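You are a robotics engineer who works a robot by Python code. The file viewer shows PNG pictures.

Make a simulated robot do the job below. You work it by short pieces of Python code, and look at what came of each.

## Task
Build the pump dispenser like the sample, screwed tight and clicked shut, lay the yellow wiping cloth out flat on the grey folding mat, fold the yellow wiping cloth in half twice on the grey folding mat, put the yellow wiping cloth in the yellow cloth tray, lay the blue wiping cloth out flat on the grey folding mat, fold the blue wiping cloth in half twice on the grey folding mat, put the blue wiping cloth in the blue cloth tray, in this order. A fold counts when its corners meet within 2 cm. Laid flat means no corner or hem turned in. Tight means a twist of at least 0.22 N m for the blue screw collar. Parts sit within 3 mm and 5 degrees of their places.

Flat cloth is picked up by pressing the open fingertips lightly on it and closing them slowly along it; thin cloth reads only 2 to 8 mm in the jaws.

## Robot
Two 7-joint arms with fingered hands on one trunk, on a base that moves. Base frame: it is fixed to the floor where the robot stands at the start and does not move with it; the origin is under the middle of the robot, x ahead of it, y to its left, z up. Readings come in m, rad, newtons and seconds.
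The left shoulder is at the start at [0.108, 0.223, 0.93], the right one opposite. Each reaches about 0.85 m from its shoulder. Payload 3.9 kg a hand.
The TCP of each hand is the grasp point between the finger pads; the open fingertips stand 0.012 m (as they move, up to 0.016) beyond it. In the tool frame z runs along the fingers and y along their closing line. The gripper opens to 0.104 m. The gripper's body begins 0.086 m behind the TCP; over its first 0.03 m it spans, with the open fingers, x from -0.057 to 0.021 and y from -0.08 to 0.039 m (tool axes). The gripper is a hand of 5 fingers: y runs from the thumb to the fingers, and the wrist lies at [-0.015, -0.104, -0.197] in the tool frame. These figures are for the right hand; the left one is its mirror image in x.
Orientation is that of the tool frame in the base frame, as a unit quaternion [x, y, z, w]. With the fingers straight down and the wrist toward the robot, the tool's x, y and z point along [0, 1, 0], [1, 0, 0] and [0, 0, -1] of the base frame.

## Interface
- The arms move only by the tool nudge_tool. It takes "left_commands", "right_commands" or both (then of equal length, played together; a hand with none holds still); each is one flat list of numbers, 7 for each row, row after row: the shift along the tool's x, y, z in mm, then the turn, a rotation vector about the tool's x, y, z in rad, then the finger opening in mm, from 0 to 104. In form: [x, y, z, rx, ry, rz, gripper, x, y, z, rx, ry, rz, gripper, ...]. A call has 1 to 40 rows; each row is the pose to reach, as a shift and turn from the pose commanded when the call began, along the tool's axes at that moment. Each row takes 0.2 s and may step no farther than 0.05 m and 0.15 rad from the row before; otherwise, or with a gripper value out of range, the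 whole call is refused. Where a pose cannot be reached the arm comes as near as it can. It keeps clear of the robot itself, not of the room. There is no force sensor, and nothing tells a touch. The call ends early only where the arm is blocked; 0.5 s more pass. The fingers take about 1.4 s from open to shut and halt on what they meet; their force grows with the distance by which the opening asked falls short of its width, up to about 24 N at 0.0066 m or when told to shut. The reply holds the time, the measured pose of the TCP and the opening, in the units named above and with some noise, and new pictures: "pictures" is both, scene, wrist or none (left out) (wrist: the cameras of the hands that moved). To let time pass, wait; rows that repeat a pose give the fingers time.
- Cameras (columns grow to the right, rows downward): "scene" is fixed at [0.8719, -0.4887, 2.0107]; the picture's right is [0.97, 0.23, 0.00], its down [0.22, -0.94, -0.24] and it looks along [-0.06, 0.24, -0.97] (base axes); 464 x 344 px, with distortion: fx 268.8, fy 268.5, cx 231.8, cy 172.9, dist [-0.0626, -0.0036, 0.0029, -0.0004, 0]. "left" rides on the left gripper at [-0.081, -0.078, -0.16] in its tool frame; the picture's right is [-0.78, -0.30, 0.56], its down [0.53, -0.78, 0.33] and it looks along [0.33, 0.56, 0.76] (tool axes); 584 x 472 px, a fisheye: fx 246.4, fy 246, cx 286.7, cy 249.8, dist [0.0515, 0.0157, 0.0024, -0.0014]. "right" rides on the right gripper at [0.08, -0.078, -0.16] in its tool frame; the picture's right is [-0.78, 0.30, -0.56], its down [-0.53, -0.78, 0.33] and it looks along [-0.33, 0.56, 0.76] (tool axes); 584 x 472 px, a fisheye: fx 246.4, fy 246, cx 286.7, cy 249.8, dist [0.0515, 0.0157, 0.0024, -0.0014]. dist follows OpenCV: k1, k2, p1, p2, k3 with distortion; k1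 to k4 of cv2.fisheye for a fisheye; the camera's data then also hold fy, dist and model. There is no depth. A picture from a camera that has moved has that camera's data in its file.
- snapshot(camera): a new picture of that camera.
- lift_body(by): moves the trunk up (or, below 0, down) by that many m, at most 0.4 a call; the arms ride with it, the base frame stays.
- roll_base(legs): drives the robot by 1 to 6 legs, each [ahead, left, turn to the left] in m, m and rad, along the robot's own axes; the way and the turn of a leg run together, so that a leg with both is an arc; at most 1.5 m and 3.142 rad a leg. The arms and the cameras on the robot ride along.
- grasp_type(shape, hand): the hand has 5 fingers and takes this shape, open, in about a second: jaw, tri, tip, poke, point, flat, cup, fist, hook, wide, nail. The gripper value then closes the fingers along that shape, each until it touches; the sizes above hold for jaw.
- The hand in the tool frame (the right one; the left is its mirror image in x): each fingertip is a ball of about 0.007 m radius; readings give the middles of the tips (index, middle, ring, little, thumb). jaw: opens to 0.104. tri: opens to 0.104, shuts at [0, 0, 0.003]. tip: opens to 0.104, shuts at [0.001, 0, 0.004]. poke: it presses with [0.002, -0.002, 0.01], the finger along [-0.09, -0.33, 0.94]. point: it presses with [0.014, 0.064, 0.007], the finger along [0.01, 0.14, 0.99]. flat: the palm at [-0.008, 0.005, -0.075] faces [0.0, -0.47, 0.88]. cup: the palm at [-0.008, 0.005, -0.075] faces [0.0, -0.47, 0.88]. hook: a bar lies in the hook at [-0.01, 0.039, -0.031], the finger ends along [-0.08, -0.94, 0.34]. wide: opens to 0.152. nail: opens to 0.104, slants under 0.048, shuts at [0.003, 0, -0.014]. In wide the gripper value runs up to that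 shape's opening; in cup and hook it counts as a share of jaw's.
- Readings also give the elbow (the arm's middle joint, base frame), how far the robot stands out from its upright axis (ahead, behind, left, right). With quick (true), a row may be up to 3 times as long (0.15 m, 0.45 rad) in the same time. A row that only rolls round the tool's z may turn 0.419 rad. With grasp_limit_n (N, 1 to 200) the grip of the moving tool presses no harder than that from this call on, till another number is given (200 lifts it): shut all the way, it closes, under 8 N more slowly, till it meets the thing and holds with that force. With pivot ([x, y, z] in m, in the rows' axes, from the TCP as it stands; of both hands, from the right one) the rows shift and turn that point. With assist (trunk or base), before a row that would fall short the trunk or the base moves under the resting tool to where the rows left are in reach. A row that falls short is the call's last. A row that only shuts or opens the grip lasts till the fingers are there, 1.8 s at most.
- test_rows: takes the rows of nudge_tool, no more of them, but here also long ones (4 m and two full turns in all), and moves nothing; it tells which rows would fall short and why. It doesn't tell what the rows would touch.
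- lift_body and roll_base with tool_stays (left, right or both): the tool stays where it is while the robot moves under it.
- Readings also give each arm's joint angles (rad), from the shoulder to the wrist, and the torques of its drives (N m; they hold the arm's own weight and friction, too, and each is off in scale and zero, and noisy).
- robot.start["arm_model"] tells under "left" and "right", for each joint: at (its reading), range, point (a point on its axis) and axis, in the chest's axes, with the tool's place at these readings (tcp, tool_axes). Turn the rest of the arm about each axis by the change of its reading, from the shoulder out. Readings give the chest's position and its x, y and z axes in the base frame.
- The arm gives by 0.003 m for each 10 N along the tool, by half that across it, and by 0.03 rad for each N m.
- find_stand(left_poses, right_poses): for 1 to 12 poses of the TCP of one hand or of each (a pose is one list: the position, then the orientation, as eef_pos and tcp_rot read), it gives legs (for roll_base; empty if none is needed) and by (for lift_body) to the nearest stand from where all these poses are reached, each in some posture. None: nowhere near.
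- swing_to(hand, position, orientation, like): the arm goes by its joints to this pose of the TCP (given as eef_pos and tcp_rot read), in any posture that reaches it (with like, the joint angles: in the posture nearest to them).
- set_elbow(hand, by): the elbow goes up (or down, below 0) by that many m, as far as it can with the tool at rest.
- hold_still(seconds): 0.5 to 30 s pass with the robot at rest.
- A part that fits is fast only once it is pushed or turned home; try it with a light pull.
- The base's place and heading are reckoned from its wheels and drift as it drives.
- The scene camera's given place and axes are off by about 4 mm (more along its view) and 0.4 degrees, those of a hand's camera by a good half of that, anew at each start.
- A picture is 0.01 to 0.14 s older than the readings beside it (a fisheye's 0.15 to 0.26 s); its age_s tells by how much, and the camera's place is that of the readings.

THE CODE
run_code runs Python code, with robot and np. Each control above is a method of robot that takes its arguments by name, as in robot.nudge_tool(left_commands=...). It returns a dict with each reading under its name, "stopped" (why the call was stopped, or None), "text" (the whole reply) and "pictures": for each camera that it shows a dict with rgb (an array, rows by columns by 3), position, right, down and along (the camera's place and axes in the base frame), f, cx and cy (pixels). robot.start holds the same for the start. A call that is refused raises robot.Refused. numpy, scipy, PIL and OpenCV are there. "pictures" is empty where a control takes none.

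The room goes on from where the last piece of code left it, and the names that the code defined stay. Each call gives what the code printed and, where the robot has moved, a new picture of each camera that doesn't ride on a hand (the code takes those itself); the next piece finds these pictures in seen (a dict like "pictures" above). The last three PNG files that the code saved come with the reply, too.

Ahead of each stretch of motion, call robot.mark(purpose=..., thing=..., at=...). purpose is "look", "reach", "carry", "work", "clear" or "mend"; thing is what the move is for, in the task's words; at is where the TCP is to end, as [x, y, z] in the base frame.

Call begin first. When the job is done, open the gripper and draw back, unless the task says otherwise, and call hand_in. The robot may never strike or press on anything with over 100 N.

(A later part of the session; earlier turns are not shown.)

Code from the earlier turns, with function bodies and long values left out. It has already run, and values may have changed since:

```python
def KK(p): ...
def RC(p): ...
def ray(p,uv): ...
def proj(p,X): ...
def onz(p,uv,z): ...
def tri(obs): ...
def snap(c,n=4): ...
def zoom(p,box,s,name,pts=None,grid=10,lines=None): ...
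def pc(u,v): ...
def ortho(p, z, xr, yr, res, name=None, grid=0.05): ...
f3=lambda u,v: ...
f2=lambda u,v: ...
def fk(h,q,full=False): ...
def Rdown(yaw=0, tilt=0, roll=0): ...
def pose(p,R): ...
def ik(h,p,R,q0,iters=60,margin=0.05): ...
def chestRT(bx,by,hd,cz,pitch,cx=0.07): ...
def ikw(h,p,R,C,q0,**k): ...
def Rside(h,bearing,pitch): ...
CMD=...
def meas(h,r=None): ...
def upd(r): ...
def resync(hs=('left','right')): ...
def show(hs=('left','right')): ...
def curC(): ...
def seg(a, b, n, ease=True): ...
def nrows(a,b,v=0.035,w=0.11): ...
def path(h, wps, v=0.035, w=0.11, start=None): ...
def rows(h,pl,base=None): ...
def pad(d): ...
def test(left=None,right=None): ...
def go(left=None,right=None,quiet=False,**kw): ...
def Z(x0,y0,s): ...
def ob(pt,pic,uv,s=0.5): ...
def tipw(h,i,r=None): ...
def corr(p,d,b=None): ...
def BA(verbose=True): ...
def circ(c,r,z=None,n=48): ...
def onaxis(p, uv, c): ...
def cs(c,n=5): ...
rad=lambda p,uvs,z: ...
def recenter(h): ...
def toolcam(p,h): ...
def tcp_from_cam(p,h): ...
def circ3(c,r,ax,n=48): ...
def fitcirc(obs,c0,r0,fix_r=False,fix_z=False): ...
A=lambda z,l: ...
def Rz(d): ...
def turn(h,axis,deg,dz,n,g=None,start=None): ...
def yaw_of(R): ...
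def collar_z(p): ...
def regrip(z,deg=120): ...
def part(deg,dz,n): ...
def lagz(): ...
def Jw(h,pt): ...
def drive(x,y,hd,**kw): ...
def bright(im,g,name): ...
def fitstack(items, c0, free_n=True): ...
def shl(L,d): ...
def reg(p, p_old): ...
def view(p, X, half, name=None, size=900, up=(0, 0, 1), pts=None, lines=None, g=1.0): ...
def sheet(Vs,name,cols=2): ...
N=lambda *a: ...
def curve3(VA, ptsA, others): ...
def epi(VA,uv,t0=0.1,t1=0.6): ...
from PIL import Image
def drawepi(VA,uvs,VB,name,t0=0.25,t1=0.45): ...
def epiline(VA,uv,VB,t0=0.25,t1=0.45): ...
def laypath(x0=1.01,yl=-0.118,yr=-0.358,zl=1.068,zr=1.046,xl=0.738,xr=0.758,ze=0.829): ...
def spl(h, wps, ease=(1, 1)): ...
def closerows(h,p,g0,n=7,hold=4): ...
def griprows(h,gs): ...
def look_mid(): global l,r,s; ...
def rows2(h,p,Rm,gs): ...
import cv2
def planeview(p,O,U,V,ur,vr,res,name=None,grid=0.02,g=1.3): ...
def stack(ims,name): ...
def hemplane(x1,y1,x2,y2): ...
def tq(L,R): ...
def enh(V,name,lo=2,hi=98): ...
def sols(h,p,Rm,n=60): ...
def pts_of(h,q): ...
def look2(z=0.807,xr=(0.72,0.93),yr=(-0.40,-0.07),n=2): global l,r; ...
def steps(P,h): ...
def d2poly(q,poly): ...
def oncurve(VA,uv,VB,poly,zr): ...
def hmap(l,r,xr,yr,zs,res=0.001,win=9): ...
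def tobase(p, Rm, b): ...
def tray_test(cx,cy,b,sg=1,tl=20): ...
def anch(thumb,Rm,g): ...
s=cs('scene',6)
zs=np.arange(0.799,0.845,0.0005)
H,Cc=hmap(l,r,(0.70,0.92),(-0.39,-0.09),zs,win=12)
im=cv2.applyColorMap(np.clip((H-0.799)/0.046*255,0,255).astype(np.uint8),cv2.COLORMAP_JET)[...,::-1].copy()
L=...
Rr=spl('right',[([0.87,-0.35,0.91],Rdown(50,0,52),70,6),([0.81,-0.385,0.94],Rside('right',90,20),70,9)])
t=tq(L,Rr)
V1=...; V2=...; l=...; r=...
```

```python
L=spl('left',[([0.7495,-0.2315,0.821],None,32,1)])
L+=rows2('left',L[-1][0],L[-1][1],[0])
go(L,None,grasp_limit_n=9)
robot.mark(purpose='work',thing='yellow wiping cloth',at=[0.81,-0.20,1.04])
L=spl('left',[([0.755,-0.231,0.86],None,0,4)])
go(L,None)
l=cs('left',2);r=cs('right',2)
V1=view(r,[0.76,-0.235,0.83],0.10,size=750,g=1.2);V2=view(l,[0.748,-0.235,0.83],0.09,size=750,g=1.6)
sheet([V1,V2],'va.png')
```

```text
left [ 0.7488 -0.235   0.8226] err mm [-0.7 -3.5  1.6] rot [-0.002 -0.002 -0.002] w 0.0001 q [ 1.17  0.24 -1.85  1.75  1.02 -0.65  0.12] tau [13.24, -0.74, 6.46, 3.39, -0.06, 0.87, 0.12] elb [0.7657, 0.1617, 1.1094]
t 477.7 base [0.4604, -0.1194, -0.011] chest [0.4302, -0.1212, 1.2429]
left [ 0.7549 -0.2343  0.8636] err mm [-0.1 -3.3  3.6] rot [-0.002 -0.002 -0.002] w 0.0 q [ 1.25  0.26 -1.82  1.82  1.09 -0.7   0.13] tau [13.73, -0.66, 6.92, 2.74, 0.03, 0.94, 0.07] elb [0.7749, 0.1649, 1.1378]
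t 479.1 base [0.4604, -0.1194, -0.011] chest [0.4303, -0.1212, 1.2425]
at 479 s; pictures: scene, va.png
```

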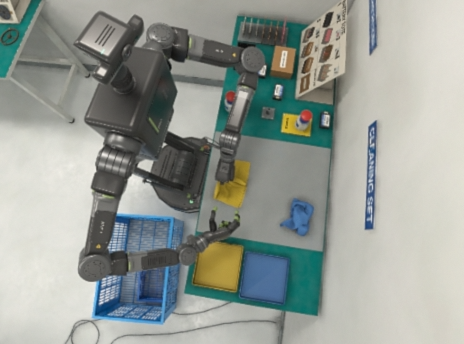

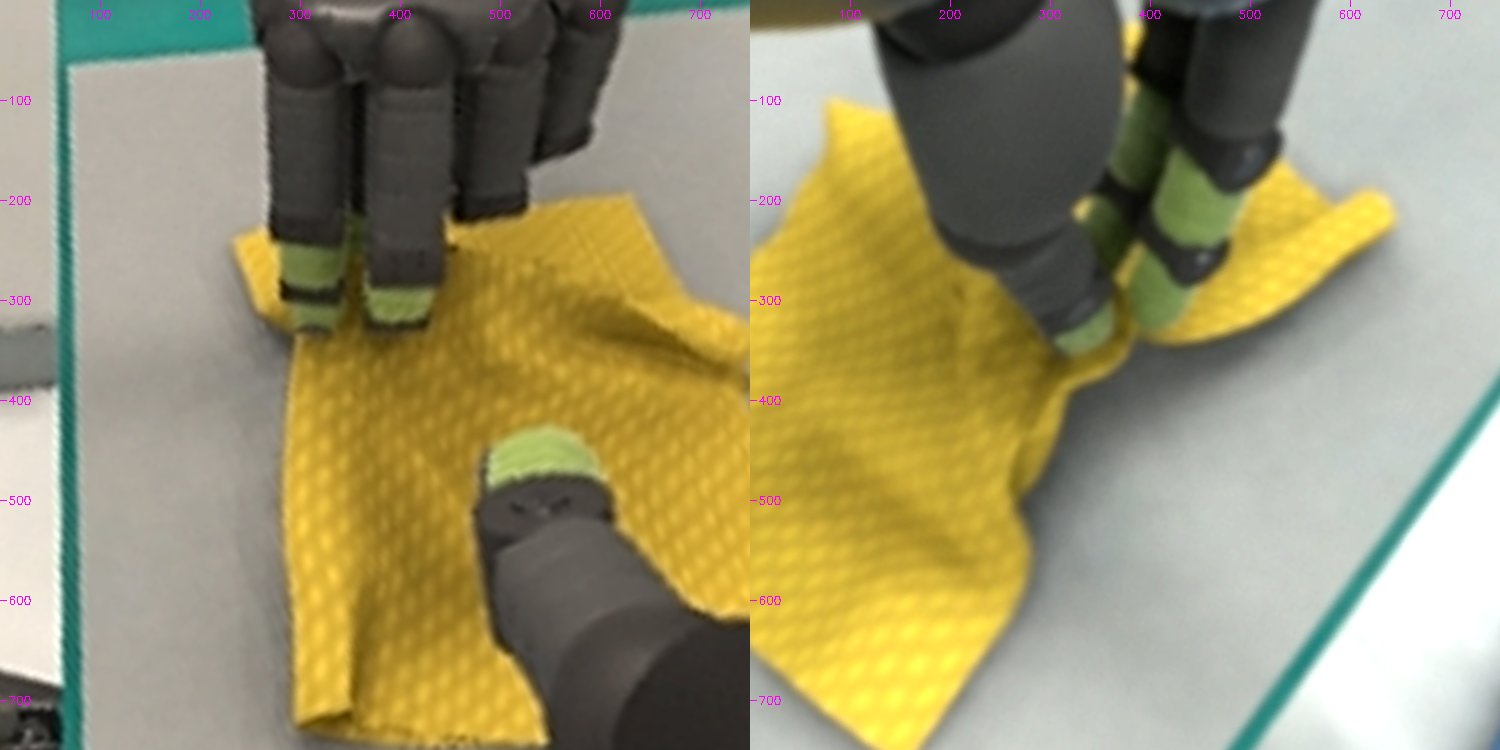

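```python
L=spl('left',[([0.785,-0.228,0.94],Rdown(-85,0,0),0,5),([0.805,-0.215,1.01],Rdown(-55,0,-10),0,6),([0.81,-0.205,1.03],Rdown(0,0,-30),0,9)])
print(steps(L,'left'));t=tq(L,None);print(t)
if t.startswith('every'):
    go(L,None)
    l=cs('left',3);r=cs('right',3);s=cs('scene',4)
    X=[0.81,-0.215,0.94]
    V1=view(r,X,0.13,size=750,g=1.2);V2=view(l,X,0.13,size=750,g=1.6)
    sheet([V1,V2],'va.png');view(s,X,0.15,'vb.png',size=600,up=(1,0,0))
```

```text
(np.float64(0.020496663180259937), 0.11297290588501598)
every row is in reach
left [ 0.8094 -0.2086  1.0319] err mm [-0.6 -3.6  1.9] rot [-0.003 -0.002  0.003] w 0.0 q [ 1.24  0.36 -1.44  2.25  0.56 -1.5   1.99] tau [12.44, -0.59, 6.17, 2.19, -0.92, 0.37, 0.09] elb [0.7694, 0.1931, 1.1431]
t 484.0 base [0.4604, -0.1194, -0.011] chest [0.4298, -0.1219, 1.242]
at 485 s; pictures: scene, va.png, vb.png
```

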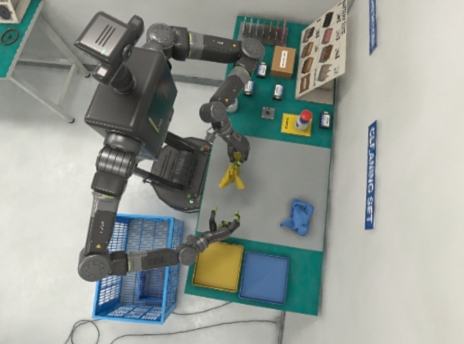

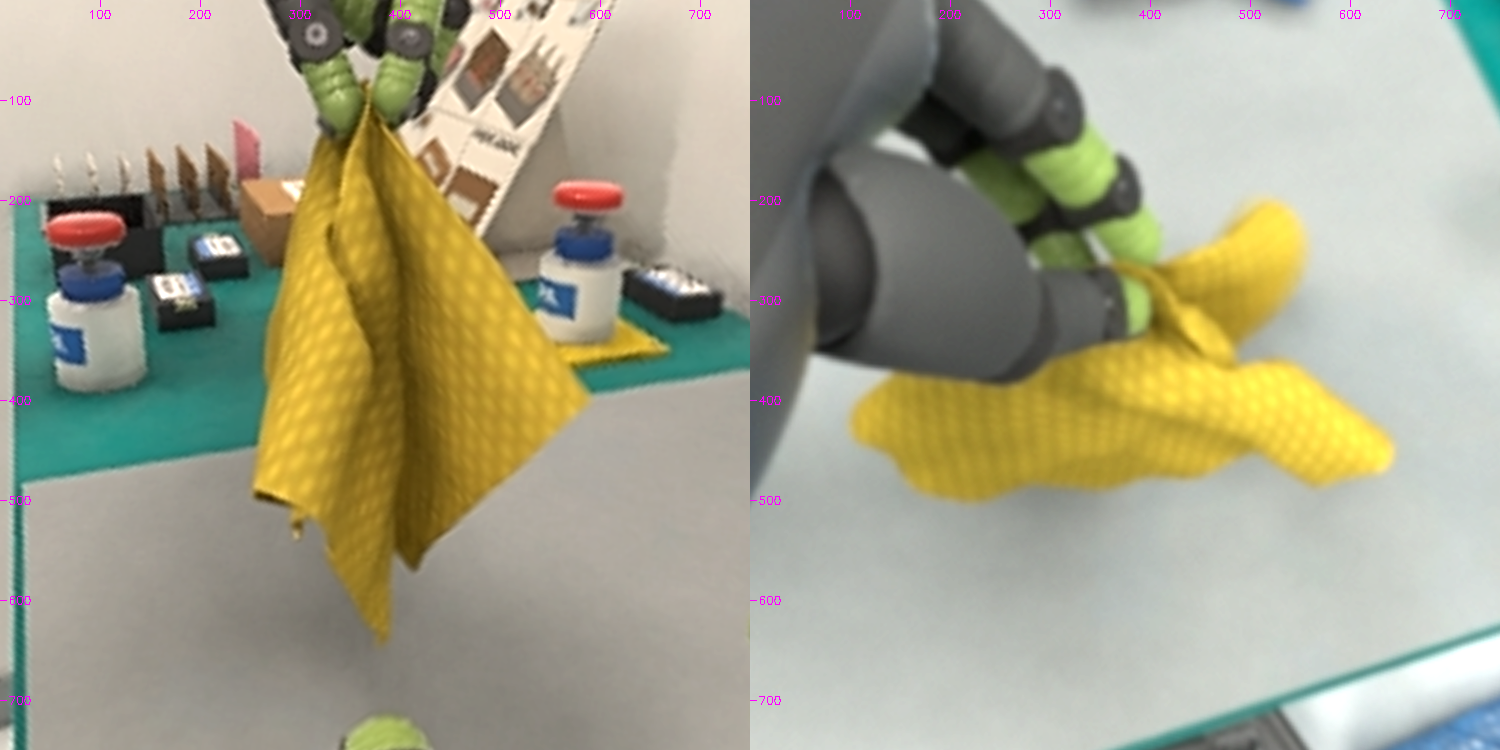

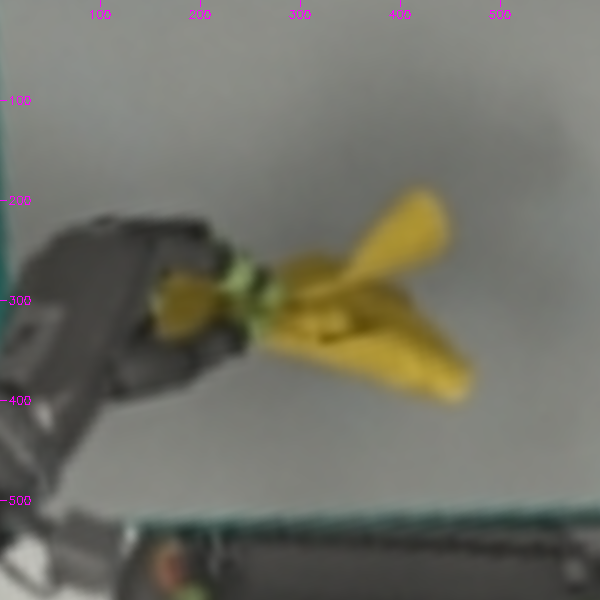

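```python
V3=view(s,X,0.15,size=600,up=(1,0,0))
Cp=meas('left')[0];print(Cp,[tipw('left',i) for i in (0,1,4)])
for nm,a,b,c in (('A',(258,492),(643,455),(470,388)),('B',(592,402),(535,205),(430,195))):
    for o in ([(V1,a),(V2,b)],[(V1,a),(V3,c)],[(V1,a),(V2,b),(V3,c)]):
        P,e=tri(o);print(nm,P,np.linalg.norm(P-Cp).round(4),np.round(e,1).tolist())
V1b=view(r,[0.81,-0.225,0.92],0.09,size=1000,g=1.3,name='va.png')
V2b=view(l,[0.81,-0.225,0.94],0.10,size=1000,g=1.4,name='vb.png')
```

```text
[ 0.8094 -0.2086  1.0319] [array([ 0.8153, -0.2182,  1.0336]), array([ 0.8125, -0.2028,  1.0215]), array([ 0.8004, -0.211 ,  1.0278])]
A [ 0.7597 -0.2943  0.9469] 0.1305 [[9.4, -2.1], [1.6, 7.4]]
A [ 0.7626 -0.3015  0.9494] 0.1328 [[25.0, 2.0], [-2.9, 12.5]]
A [ 0.7626 -0.2977  0.9454] 0.1327 [[23.0, 8.2], [7.3, -2.4], [-9.1, 11.6]]
B [ 0.8556 -0.2827  0.9542] 0.1168 [[-3.9, 1.8], [0.3, -3.6]]
B [ 0.8603 -0.282   0.9532] 0.119 [[9.6, 2.2], [-3.1, 4.9]]
B [ 0.8586 -0.2826  0.9525] 0.1192 [[5.1, 5.9], [-3.2, -8.8], [-1.7, 8.3]]
at 485 s; pictures: va.png, vb.png
```

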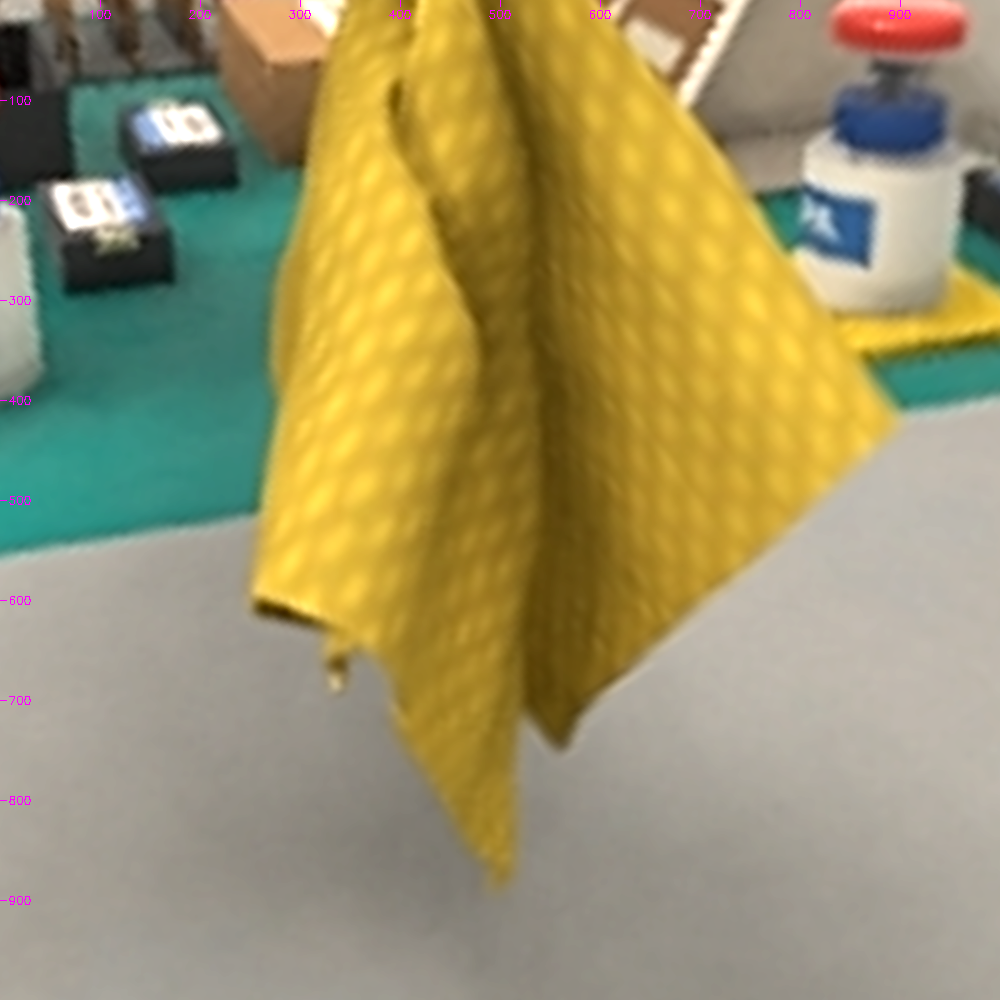

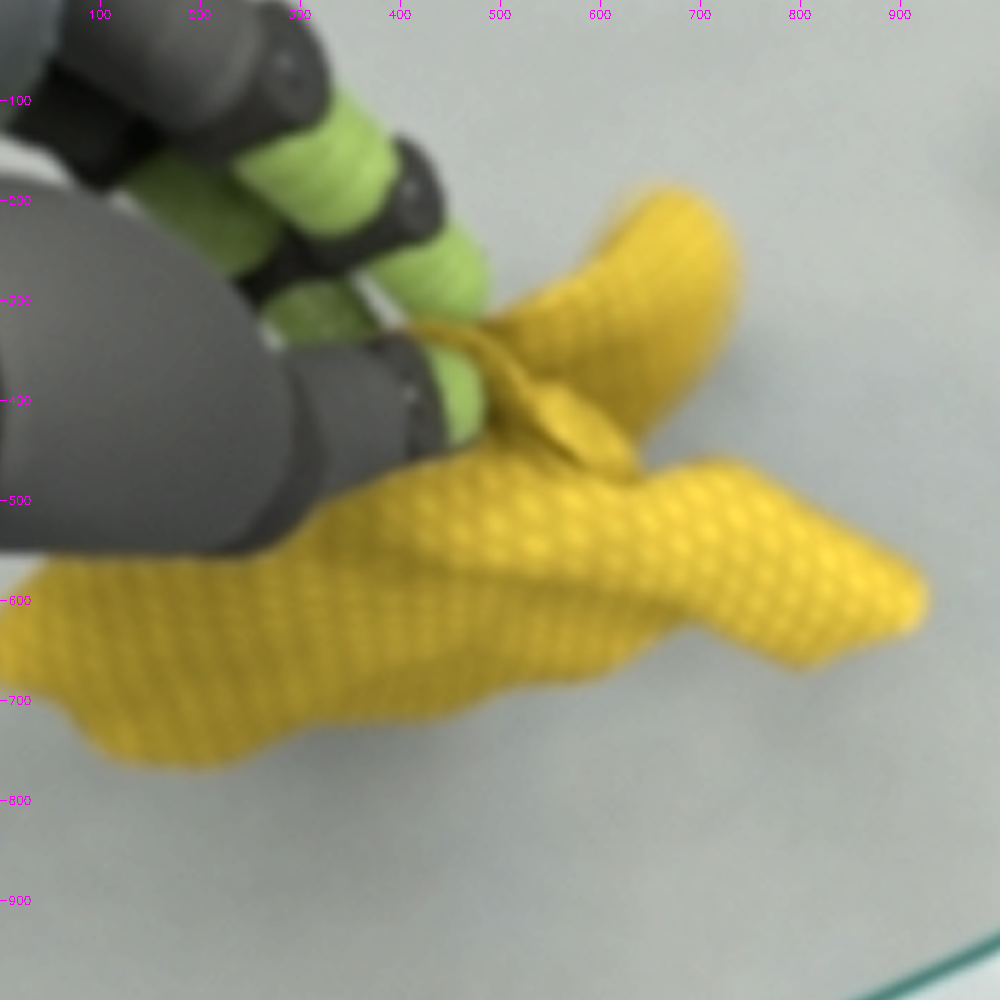

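```python
def alongray(V,uv,P,d):
    o=V['position'];v=ray(V,uv);v=v/np.linalg.norm(v);b=v@(P-o);disc=b*b-np.sum((P-o)**2)+d*d
    return [o+v*(b+sg*np.sqrt(max(disc,0))) for sg in (-1,1)]
A=np.array([0.7615,-0.297,0.946]);B=np.array([0.857,-0.2825,0.953])
print('Q',alongray(V1b,(500,885),A,0.128),alongray(V1b,(500,885),Cp,0.18))
print('P',alongray(V1b,(560,750),B,0.128),alongray(V1b,(560,750),Cp,0.172))
for pitch in (-10,-25):
  for b in (90,70):
    L=spl('left',[([0.81,-0.205,1.17],None,0,8)])
    Rr=spl('right',[([0.79,-0.33,0.97],Rside('right',b,pitch),50,8),([0.80,-0.23,1.0],None,30,3),([0.80,-0.30,1.10],Rside('right',90,30),0,8),([0.80,-0.30,1.12],Rside('right',90,65),0,6)])
    L+=spl('left',[([0.81,-0.205,1.17],None,0,1)])*3
    c0=list(CMD['left']);CMD['left']=list(L[-1]);L+=spl('left',[([0.81,-0.08,1.17],None,50,4),([0.81,-0.15,0.99],Rside('left',-90,0),50,10)]);CMD['left']=c0
    print(pitch,b,tq(L,Rr)[:250])
```

```text
Q [array([[ 0.7565, -0.4155,  0.9943]]), array([[ 0.8067, -0.2369,  0.8424]])] [array([[ 0.7707, -0.3648,  0.9512]]), array([[ 0.8014, -0.2555,  0.8583]])]
P [array([[ 0.7731, -0.3765,  0.9754]]), array([[ 0.8271, -0.2099,  0.8519]])] [array([[ 0.7771, -0.3643,  0.9664]]), array([[ 0.8231, -0.2222,  0.861 ]])]
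-10 90 every row is in reach
-10 70 right hand would fall short: row 18, 19, 20, 21, 22, 23, 24, 25 (row 18: joint 1 at its end (1 is at the shoulder); short by 0.011 m and 0.087 rad; another posture of the arm reaches the last pose; with assist the robot looks for a place from which t
-25 90 every row is in reach
-25 70 every row is in reach
at 485 s; pictures: scene
```

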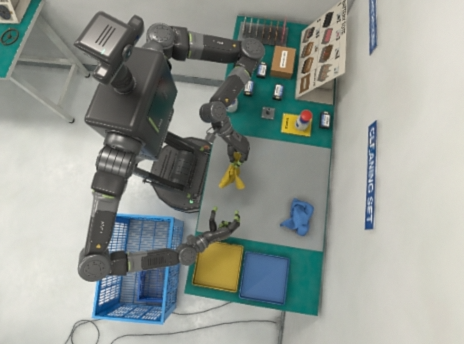

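```python
robot.mark(purpose='reach',thing='yellow wiping cloth',at=[0.80,-0.24,1.0])
L=spl('left',[([0.81,-0.205,1.17],None,0,8),(None,None,0,2)])
Rr=spl('right',[([0.795,-0.315,0.972],Rside('right',85,-18),44,10)])
print(steps(L,'left'),steps(Rr,'right'));t=tq(L,Rr);print(t)
if t.startswith('every'):
    go(L,Rr)
    r0=r;l0=l;Cp0=Cp.copy()
    l=cs('left',3);r=cs('right',3);s=cs('scene',4);Cp=meas('left')[0]
    X=[0.81,-0.235,1.03]
    V1=view(r,X,0.09,size=1000,g=1.3,name='va.png');V3=view(s,X,0.15,'vb.png',size=600,up=(1,0,0))
    r0s=dict(r0);r0s['position']=r0['position']+(Cp-Cp0)
    V0=view(r0s,X,0.09,size=1000,g=1.3,name='vc.png');print(r['position'],r0s['position'])
```

```text
(np.float64(0.024078906249999976), 1.25404412128262e-16) (np.float64(0.010476318773309658), 0.06687314395687735)
every row is in reach
left [ 0.8104 -0.2065  1.173 ] err mm [ 0.4 -1.5  3. ] rot [0.    0.001 0.003] w 0.0 q [ 1.49  0.28 -1.15  2.21  0.96 -1.68  1.94] tau [13.65, -0.13, 6.51, -0.3, -0.74, 0.54, 0.06] elb [0.7924, 0.174, 1.226]
right [ 0.7947 -0.3147  0.972 ] err mm [-0.3  0.3 -0. ] rot [-0.001 -0.002 -0.   ] w 0.0443 q [-0.36  0.61 -0.08  1.78  2.76 -0.79 -0.44] tau [3.2, 7.84, 4.43, 5.7, 0.68, -0.69, 0.01] elb [0.3887, -0.5278, 0.986]
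t 487.9 base [0.4604, -0.1194, -0.011] chest [0.4302, -0.1201, 1.2433]
[ 0.6998 -0.4852  0.9994] [ 0.7316 -0.5056  1.2137]
at 488 s; pictures: scene, va.png, vb.png, vc.png
```

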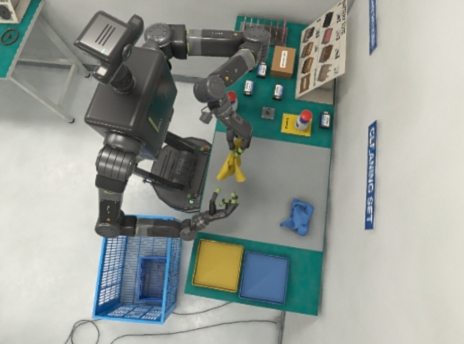

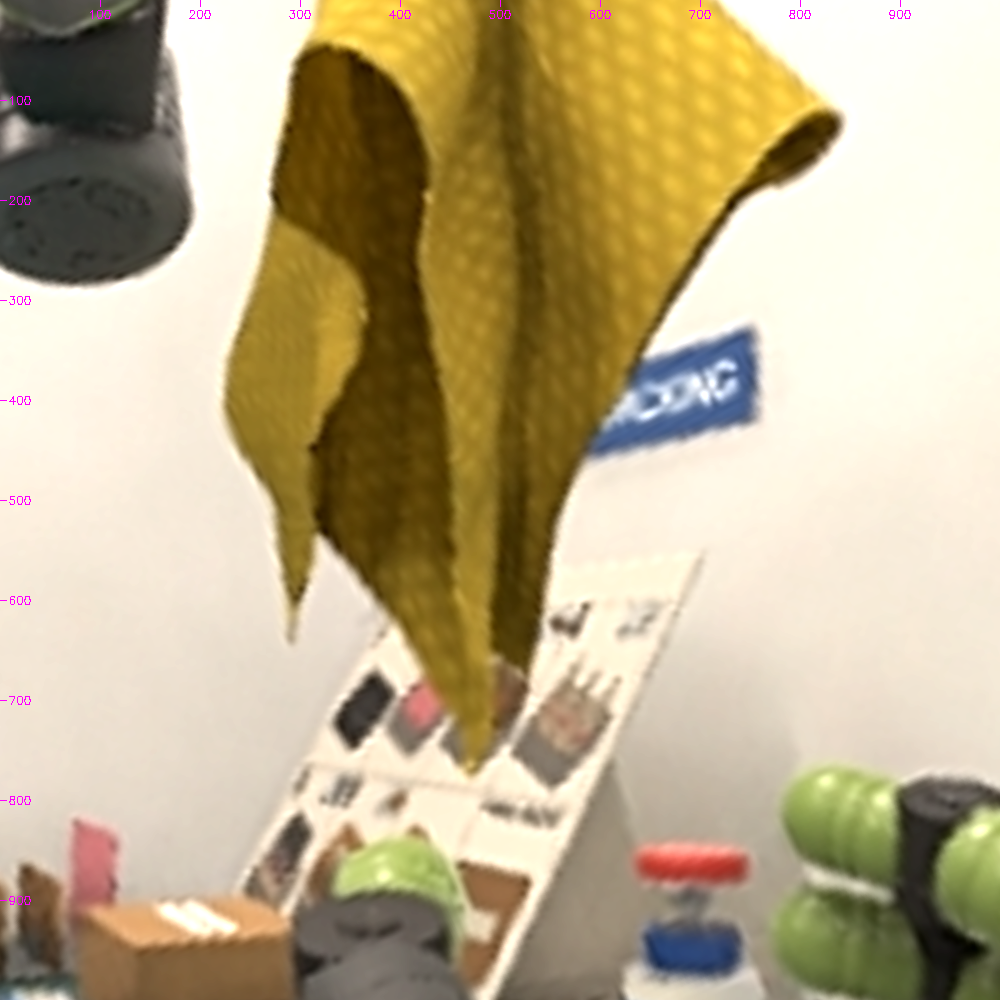

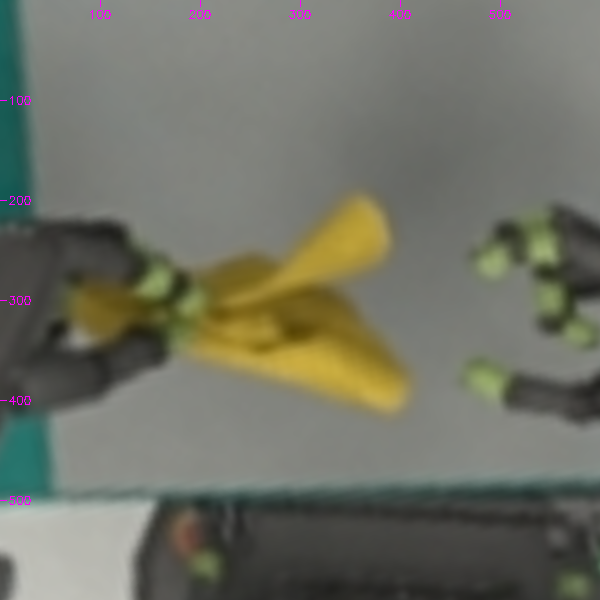

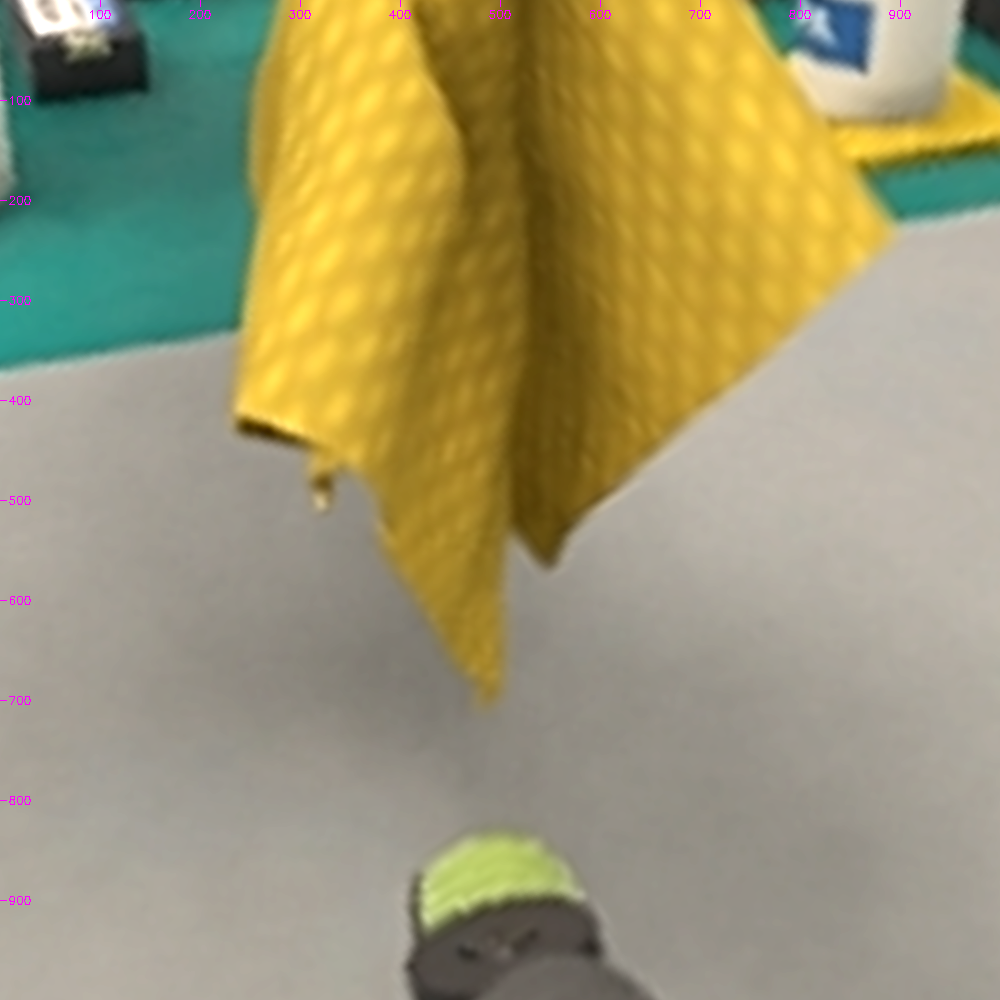

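```python
for nm,a,b in (('Qtop',(292,640),(322,505)),('Qbot',(472,775),(490,705)),('P',(524,682),(548,567)),('B',(842,120),(893,235)),('A',(305,55),(240,420))):
    P,e=tri([(V1,a),(V0,b)]);print(nm,P,np.linalg.norm(P-Cp).round(4),np.round(e,1).tolist())
Va=view(r,[0.822,-0.22,1.015],0.04,size=700,g=1.8);Vb=view(r0s,[0.822,-0.22,1.015],0.04,size=700,g=1.8)
sheet([Va,Vb],'va.png')
```

```text
Qtop [ 0.7849 -0.1904  1.0055] 0.1702 [[1.6, 0.3], [-1.5, -0.2]]
Qbot [ 0.8075 -0.2316  0.9808] 0.1938 [[7.7, 1.2], [-6.9, -1.4]]
P [ 0.8258 -0.2125  0.9972] 0.1766 [[3.8, 0.6], [-3.6, -0.8]]
B [ 0.8584 -0.2752  1.0943] 0.115 [[7.2, 0.7], [-8.0, -2.2]]
A [ 0.758  -0.2866  1.0848] 0.1302 [[3.0, 0.7], [-3.2, -0.3]]
at 488 s; pictures: va.png
```

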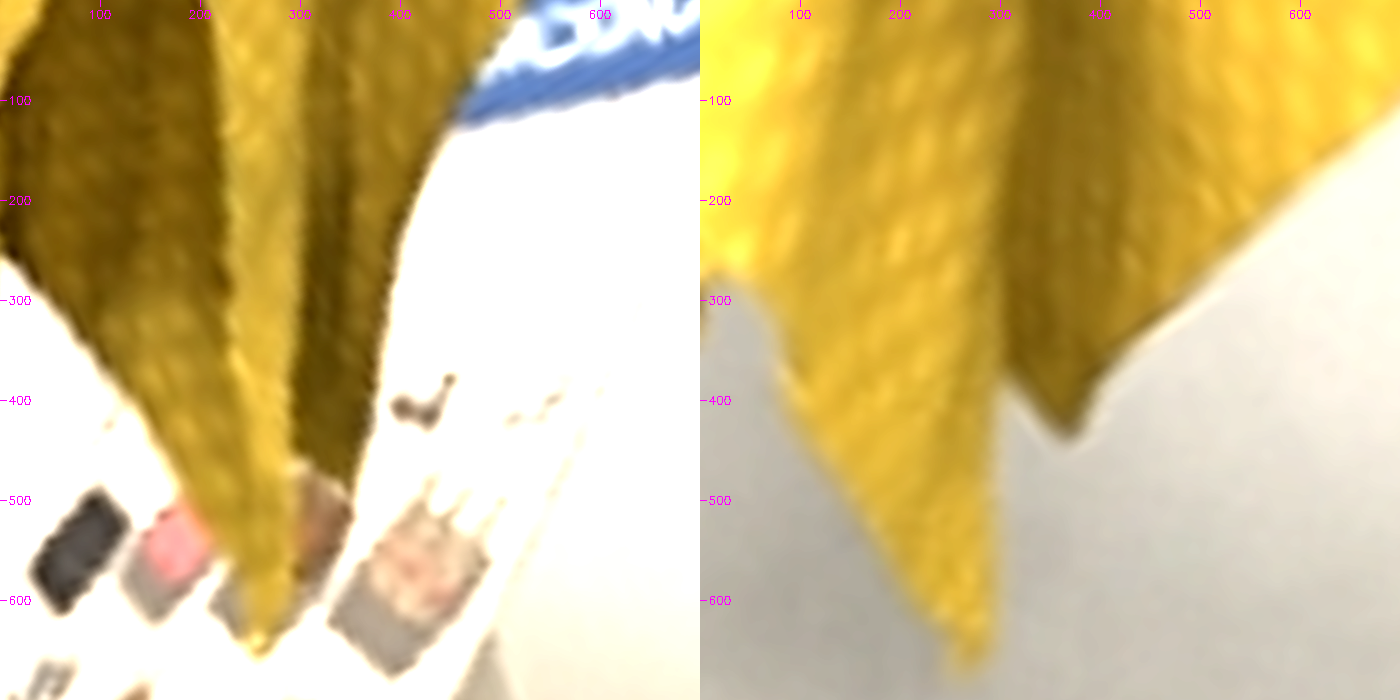

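```python
B=np.array([0.858,-0.280,1.094]);RB=Rside('right',122,4);pB=B+RB[:,2]*0.014
robot.mark(purpose='reach',thing='yellow wiping cloth',at=[float(v) for v in pB])
Rr=spl('right',[([0.865,-0.345,1.045],Rside('right',105,-5),44,5),(pB-RB[:,2]*0.045,RB,40,5)])
c0=list(CMD['right']);CMD['right']=list(Rr[-1])
R2=spl('right',[(pB,None,40,3),(pB+[-0.02,0.0,0.03],Rdown(55,0,45),0,7),([0.76,-0.26,1.13],Rdown(90,0,-38),0,12)]);CMD['right']=c0
L2=spl('left',[(None,None,0,13),([0.83,-0.08,1.17],None,50,5),([0.93,-0.13,1.08],Rdown(-80,0,-55),50,14)])
print(steps(Rr,'right'));print(tq(L2,Rr+R2));t=tq(None,Rr);print(t)
if t.startswith('every'):
    go(None,Rr)
    l=cs('left',3);r=cs('right',3);s=cs('scene',4)
    V1=view(r,B,0.06,size=700,g=1.3);V2=view(l,B,0.06,size=700,g=1.3,up=(1,0,0));V3=view(s,B,0.08,size=700,up=(1,0,0))
    sheet([V1,V2,V3],'va.png',cols=3)
```

```text
(np.float64(0.026673170866583613), 0.08313917820599633)
right hand would fall short: row 31, 32 (row 31: joint 4 at its end (1 is at the shoulder); short by 0.006 m and 0.14 rad; the last pose is in reach with the trunk moved by -0.15 m; with assist the robot looks for a place from which the rows are in reach)
every row is in reach
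right [ 0.8759 -0.3083  1.0962] err mm [ 1.5 -2.1  0. ] rot [-0.002  0.003 -0.005] w 0.0411 q [ 0.5   0.79 -0.33  1.52  2.32 -1.3   0.2 ] tau [11.51, 8.59, 6.55, 4.41, 1.08, 0.42, 0.0] elb [0.592, -0.5735, 1.046]
t 490.8 base [0.4604, -0.1194, -0.011] chest [0.4307, -0.122, 1.2434]
at 491 s; pictures: scene
```

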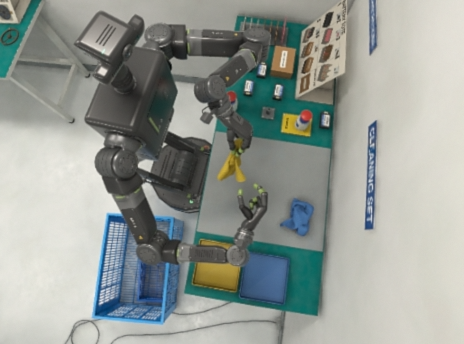

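```python
sheet([V1,V2,V3],'vb.png',cols=2)
```

```text
at 491 s; pictures: vb.png
```

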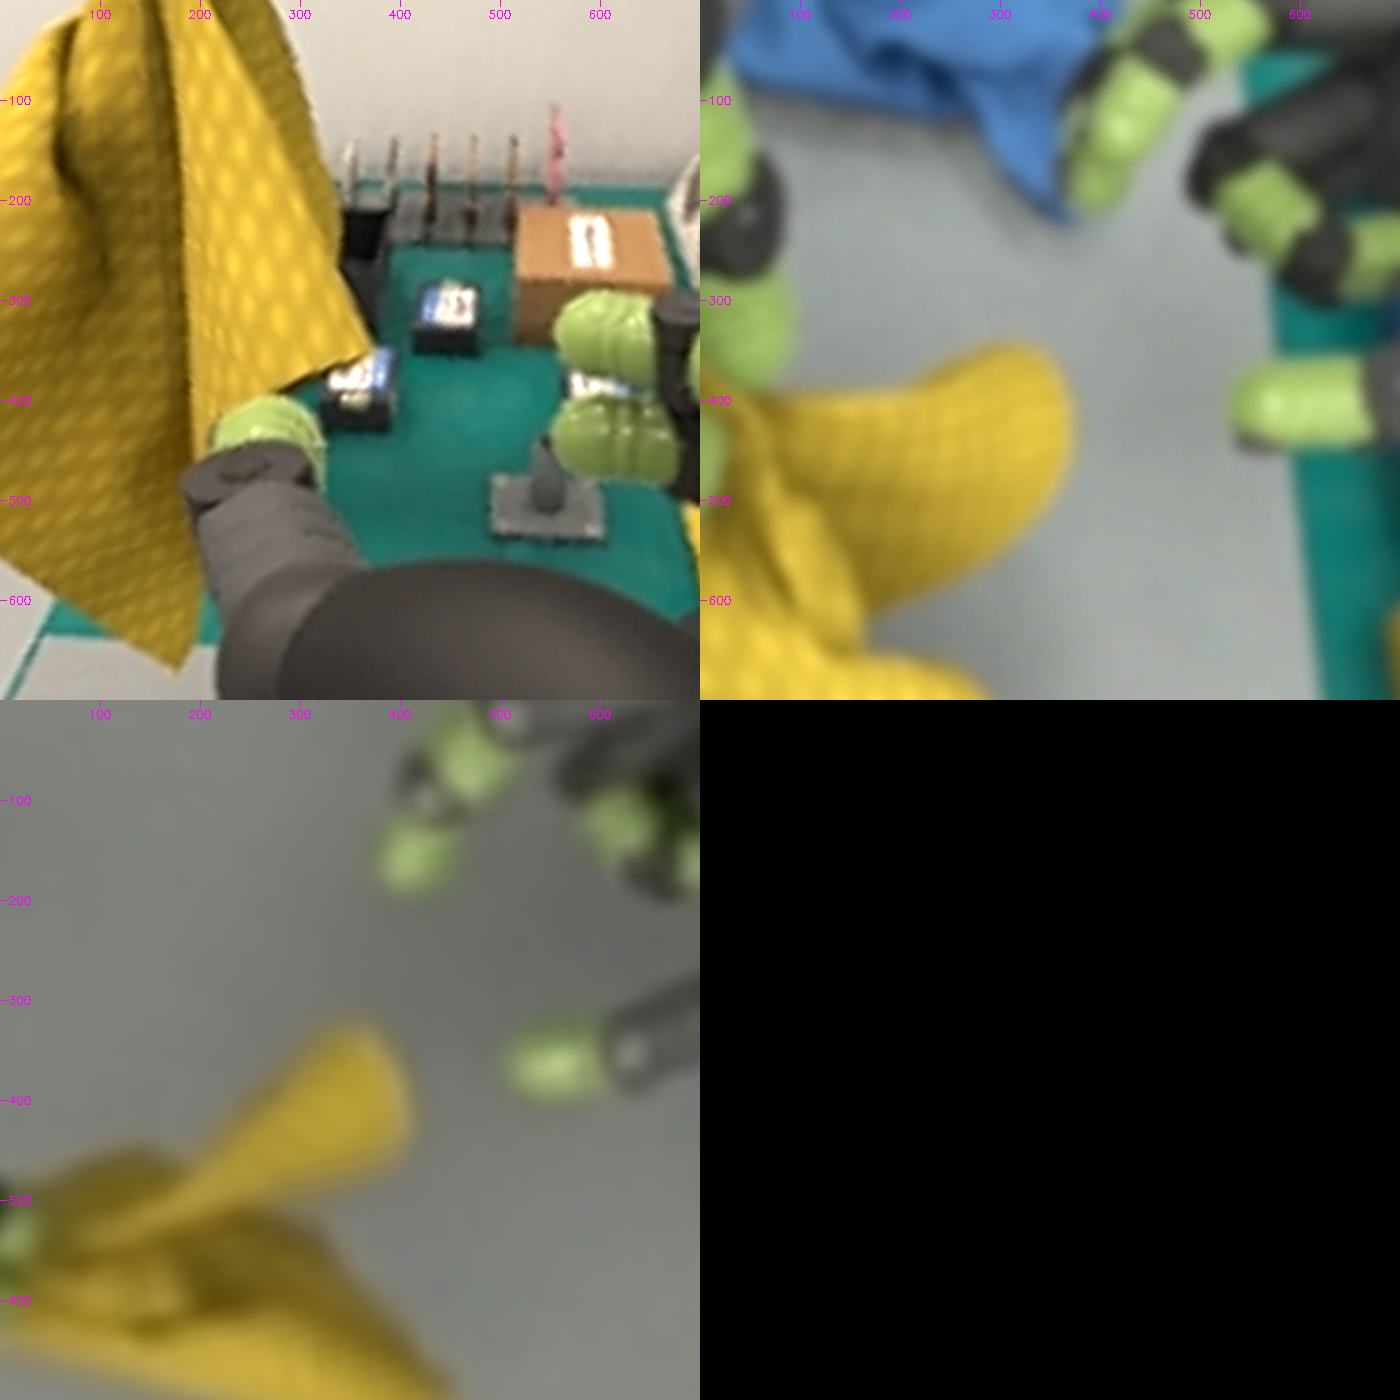

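```python
print(tri([(V1,(372,350)),(V2,(335,347))]),tri([(V1,(372,350)),(V3,(360,325))]))
for V,uv in ((V2,(355,385)),(V3,(392,372))): print(onz(V,uv,1.094))
for V,nm in ((V2,'l'),(V3,'s')):
    print(nm,proj(V,np.array([tipw('right',0),tipw('right',4),meas('right')[0]])))
for x,ro,z in ((0.80,-35,1.12),(0.82,-35,1.10),(0.84,-30,1.10)):
    c0=list(CMD['right']);R2=spl('right',[(pB,None,40,3),(pB+[-0.0,0.0,0.02],Rdown(55,0,45),0,7),([x,-0.24,z],Rdown(90,0,ro),0,12)])
    L2=spl('left',[(None,None,0,3),([0.83,-0.08,1.17],None,50,5),([x+0.15,-0.19,1.04],Rdown(-80,0,-55),50,14),([x+0.08,-0.24,1.02],Rdown(-90,0,-60),50,4)])
    print(x,tq(L2,R2)[:220])
```

```text
(array([ 0.8602, -0.2775,  1.0925]), [array([-6.8,  2.7]), array([-1.3, -7.3])]) (array([ 0.863 , -0.2829,  1.0957]), [array([ 4.4, -0.1]), array([0.5, 3.2])])
[ 0.8516 -0.2809  1.094 ]
[ 0.853  -0.2898  1.094 ]
l [[423.6887 139.3379]
 [574.3229 413.1737]
 [503.8454 274.9324]]
s [[387.0846 179.2486]
 [522.0197 383.9839]
 [469.6305 271.488 ]]
0.8 left hand would fall short: row 22, 23, 24, 25, 26 (row 22: the arm is stretched; short by 0.013 m and 0.105 rad; the last pose is in reach with the trunk moved by -0.1 m; with assist the robot looks for a place from whi
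0.82 left hand would fall short: row 21, 22, 23, 24, 25, 26 (row 21: the arm is stretched; short by 0.011 m and 0.07 rad; the last pose is in reach with the trunk moved by -0.15 m; with assist the robot looks for a place from
0.84 left hand would fall short: row 20, 21, 22, 23, 24, 25, 26 (row 20: the arm is stretched; short by 0.007 m and 0.035 rad; the last pose is in reach with the trunk moved by -0.2 m; with assist the robot looks for a place
at 491 s; pictures: scene
```

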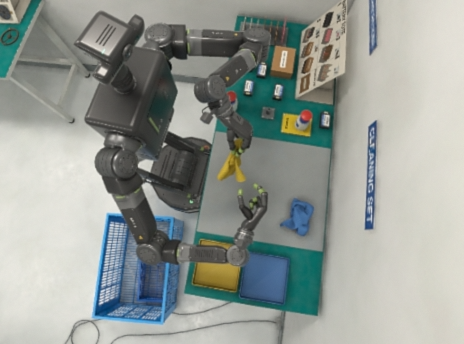

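```python
pB=np.array([0.852,-0.282,1.093])+RB[:,2]*0.008
for x,y,yaw,ro,z in ((0.80,-0.26,125,-35,1.12),(0.80,-0.26,135,-35,1.12),(0.82,-0.27,135,-30,1.11),(0.78,-0.22,120,-35,1.12)):
    R2=spl('right',[(pB,None,40,3),(pB+[-0.0,0.0,0.02],Rdown(65,0,45),0,7),([x,y,z],Rdown(yaw,0,ro),0,14)])
    u=np.array([np.cos(np.radians(yaw-90)),np.sin(np.radians(yaw-90)),0]);P=np.array([x,y,z-0.09])+u*0.08
    L2=spl('left',[(None,None,0,3),([0.83,-0.08,1.17],None,50,5),(P+u*0.07+[0,0,0.02],Rdown(yaw-180,0,-65),50,16),(P,None,50,4),(P+u*0.03+[0,0,0.09],Rdown(yaw-180,0,-35),0,6)])
    print(x,y,yaw,tq(L2,R2)[:220])
```

```text
0.8 -0.26 125 every row is in reach
0.8 -0.26 135 every row is in reach
0.82 -0.27 135 every row is in reach
0.78 -0.22 120 every row is in reach
at 491 s; pictures: scene
```

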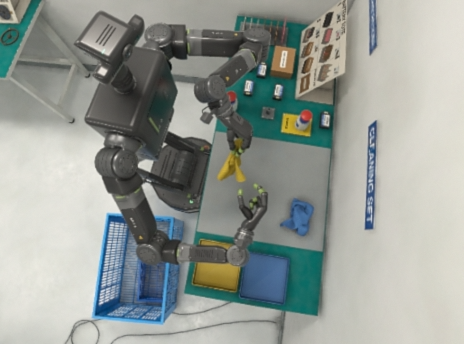

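```python
Rr=spl('right',[(pB+[-0.001,0.001,0],None,42,4)])
Rr+=rows2('right',Rr[-1][0],Rr[-1][1],[0])
go(None,Rr,grasp_limit_n=8)
l=cs('left',3);r=cs('right',3)
V1=view(r,[0.835,-0.25,1.06],0.09,size=750,g=1.3);V2=view(l,B,0.06,size=750,g=1.3,up=(1,0,0))
sheet([V1,V2],'va.png')
```

```text
right [ 0.8479 -0.2735  1.0925] err mm [1.1 0.7 0.1] rot [-0.003  0.003 -0.006] w 0.0068 q [ 0.4   0.8  -0.32  1.69  2.29 -1.19  0.23] tau [10.64, 7.85, 6.22, 4.14, 1.0, 0.42, -0.02] elb [0.5731, -0.5744, 1.0323]
t 493.6 base [0.4604, -0.1194, -0.011] chest [0.4307, -0.1218, 1.2434]
at 495 s; pictures: scene, va.png
```

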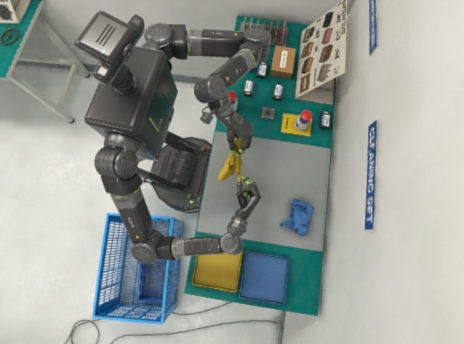

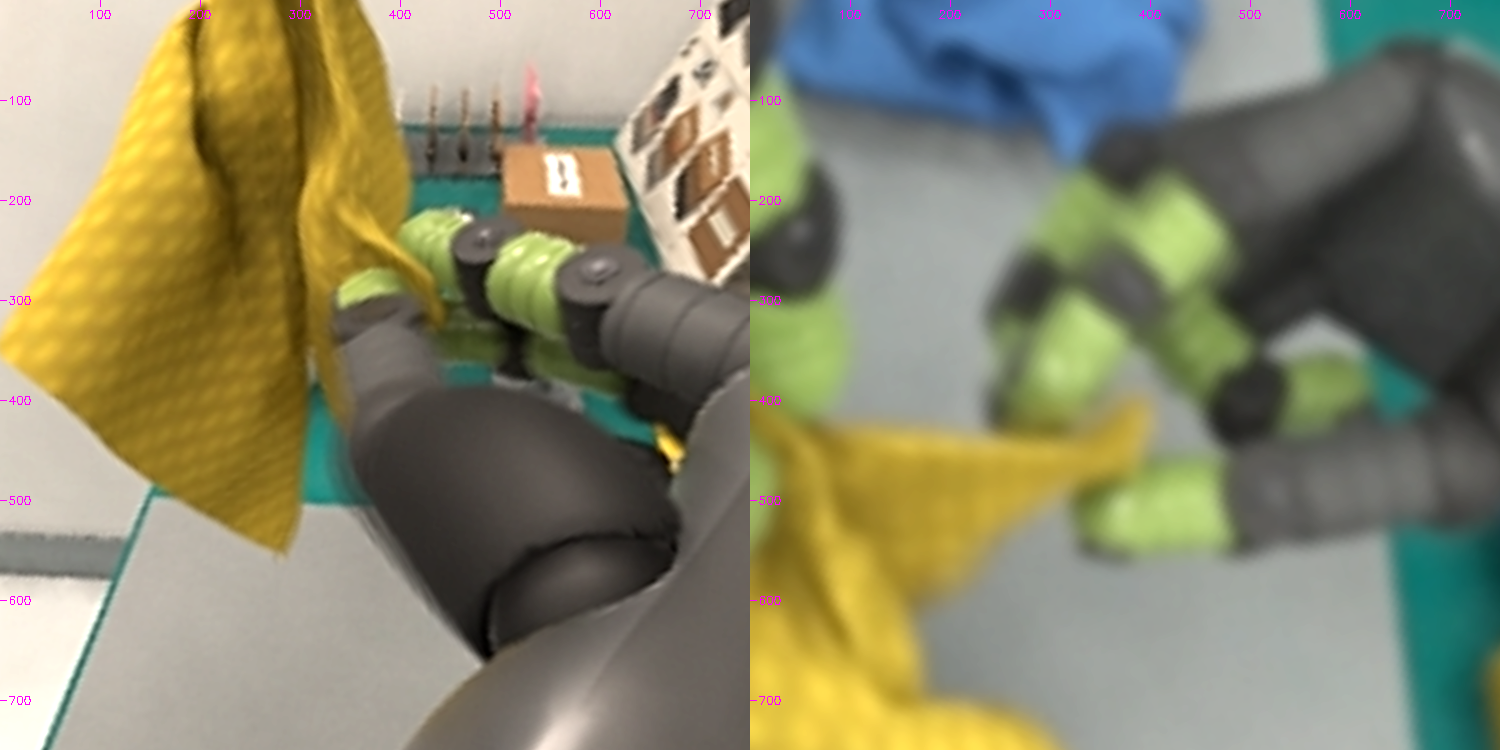

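```python
robot.mark(purpose='work',thing='yellow wiping cloth',at=[0.80,-0.26,1.125])
x,y,yaw,ro,z=0.80,-0.26,130,-35,1.125
u=np.array([np.cos(np.radians(yaw-90)),np.sin(np.radians(yaw-90)),0]);P=np.array([x,y,z-0.09])+u*0.08
R2=spl('right',[(None,None,0,4),(pB+[-0.005,0.0,0.02],Rdown(65,0,45),0,9),([x,y,z],Rdown(yaw,0,ro),0,14)])
L2=spl('left',[([0.81,-0.204,1.168],None,36,3),([0.83,-0.09,1.19],None,50,5),([0.90,-0.09,1.14],Rdown(-25,0,-50),50,8),(P+u*0.095+[0,0,0.02],Rdown(yaw-180,0,-68),50,11)])
print(steps(L2,'left'),steps(R2,'right'));t=tq(L2,R2);print(t)
if t.startswith('every'):
    go(L2,R2,grasp_limit_n=8)
    upd(robot.hold_still(seconds=0.6))
    l=cs('left',3);r=cs('right',3);s=cs('scene',4);X=[0.82,-0.245,1.0]
    V1=view(r,X,0.16,size=750,g=1.3);V2=view(l,X,0.18,size=750,g=1.5);V3=view(s,X,0.2,size=750,up=(1,0,0))
    sheet([V1,V2,V3],'va.png')
```

```text
(np.float64(0.034536360470192214), 0.06962955891572797) (np.float64(0.004429831806366325), 0.1240521488787969)
every row is in reach
left [ 0.9353 -0.1492  1.0584] err mm [ 1.2 -1.7  3.4] rot [0.002 0.    0.002] w 0.0499 q [ 0.99  0.32 -0.81  1.12  2.02 -1.31  0.03] tau [16.58, 0.15, 5.17, 4.85, 0.93, 0.5, 0.07] elb [0.7423, 0.1875, 1.0787]
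right [ 0.801  -0.2621  1.1249] err mm [ 1.  -2.1 -0.1] rot [ 0.002  0.004 -0.003] w 0.0 q [ 0.76  0.73 -0.28  2.17  1.84 -1.66 -1.3 ] tau [11.69, 4.63, 5.29, 1.19, 0.46, 0.89, 0.12] elb [0.651, -0.5568, 1.079]
t 502.6 base [0.4604, -0.1194, -0.011] chest [0.4315, -0.1206, 1.2421]
at 505 s; pictures: scene, va.png
```

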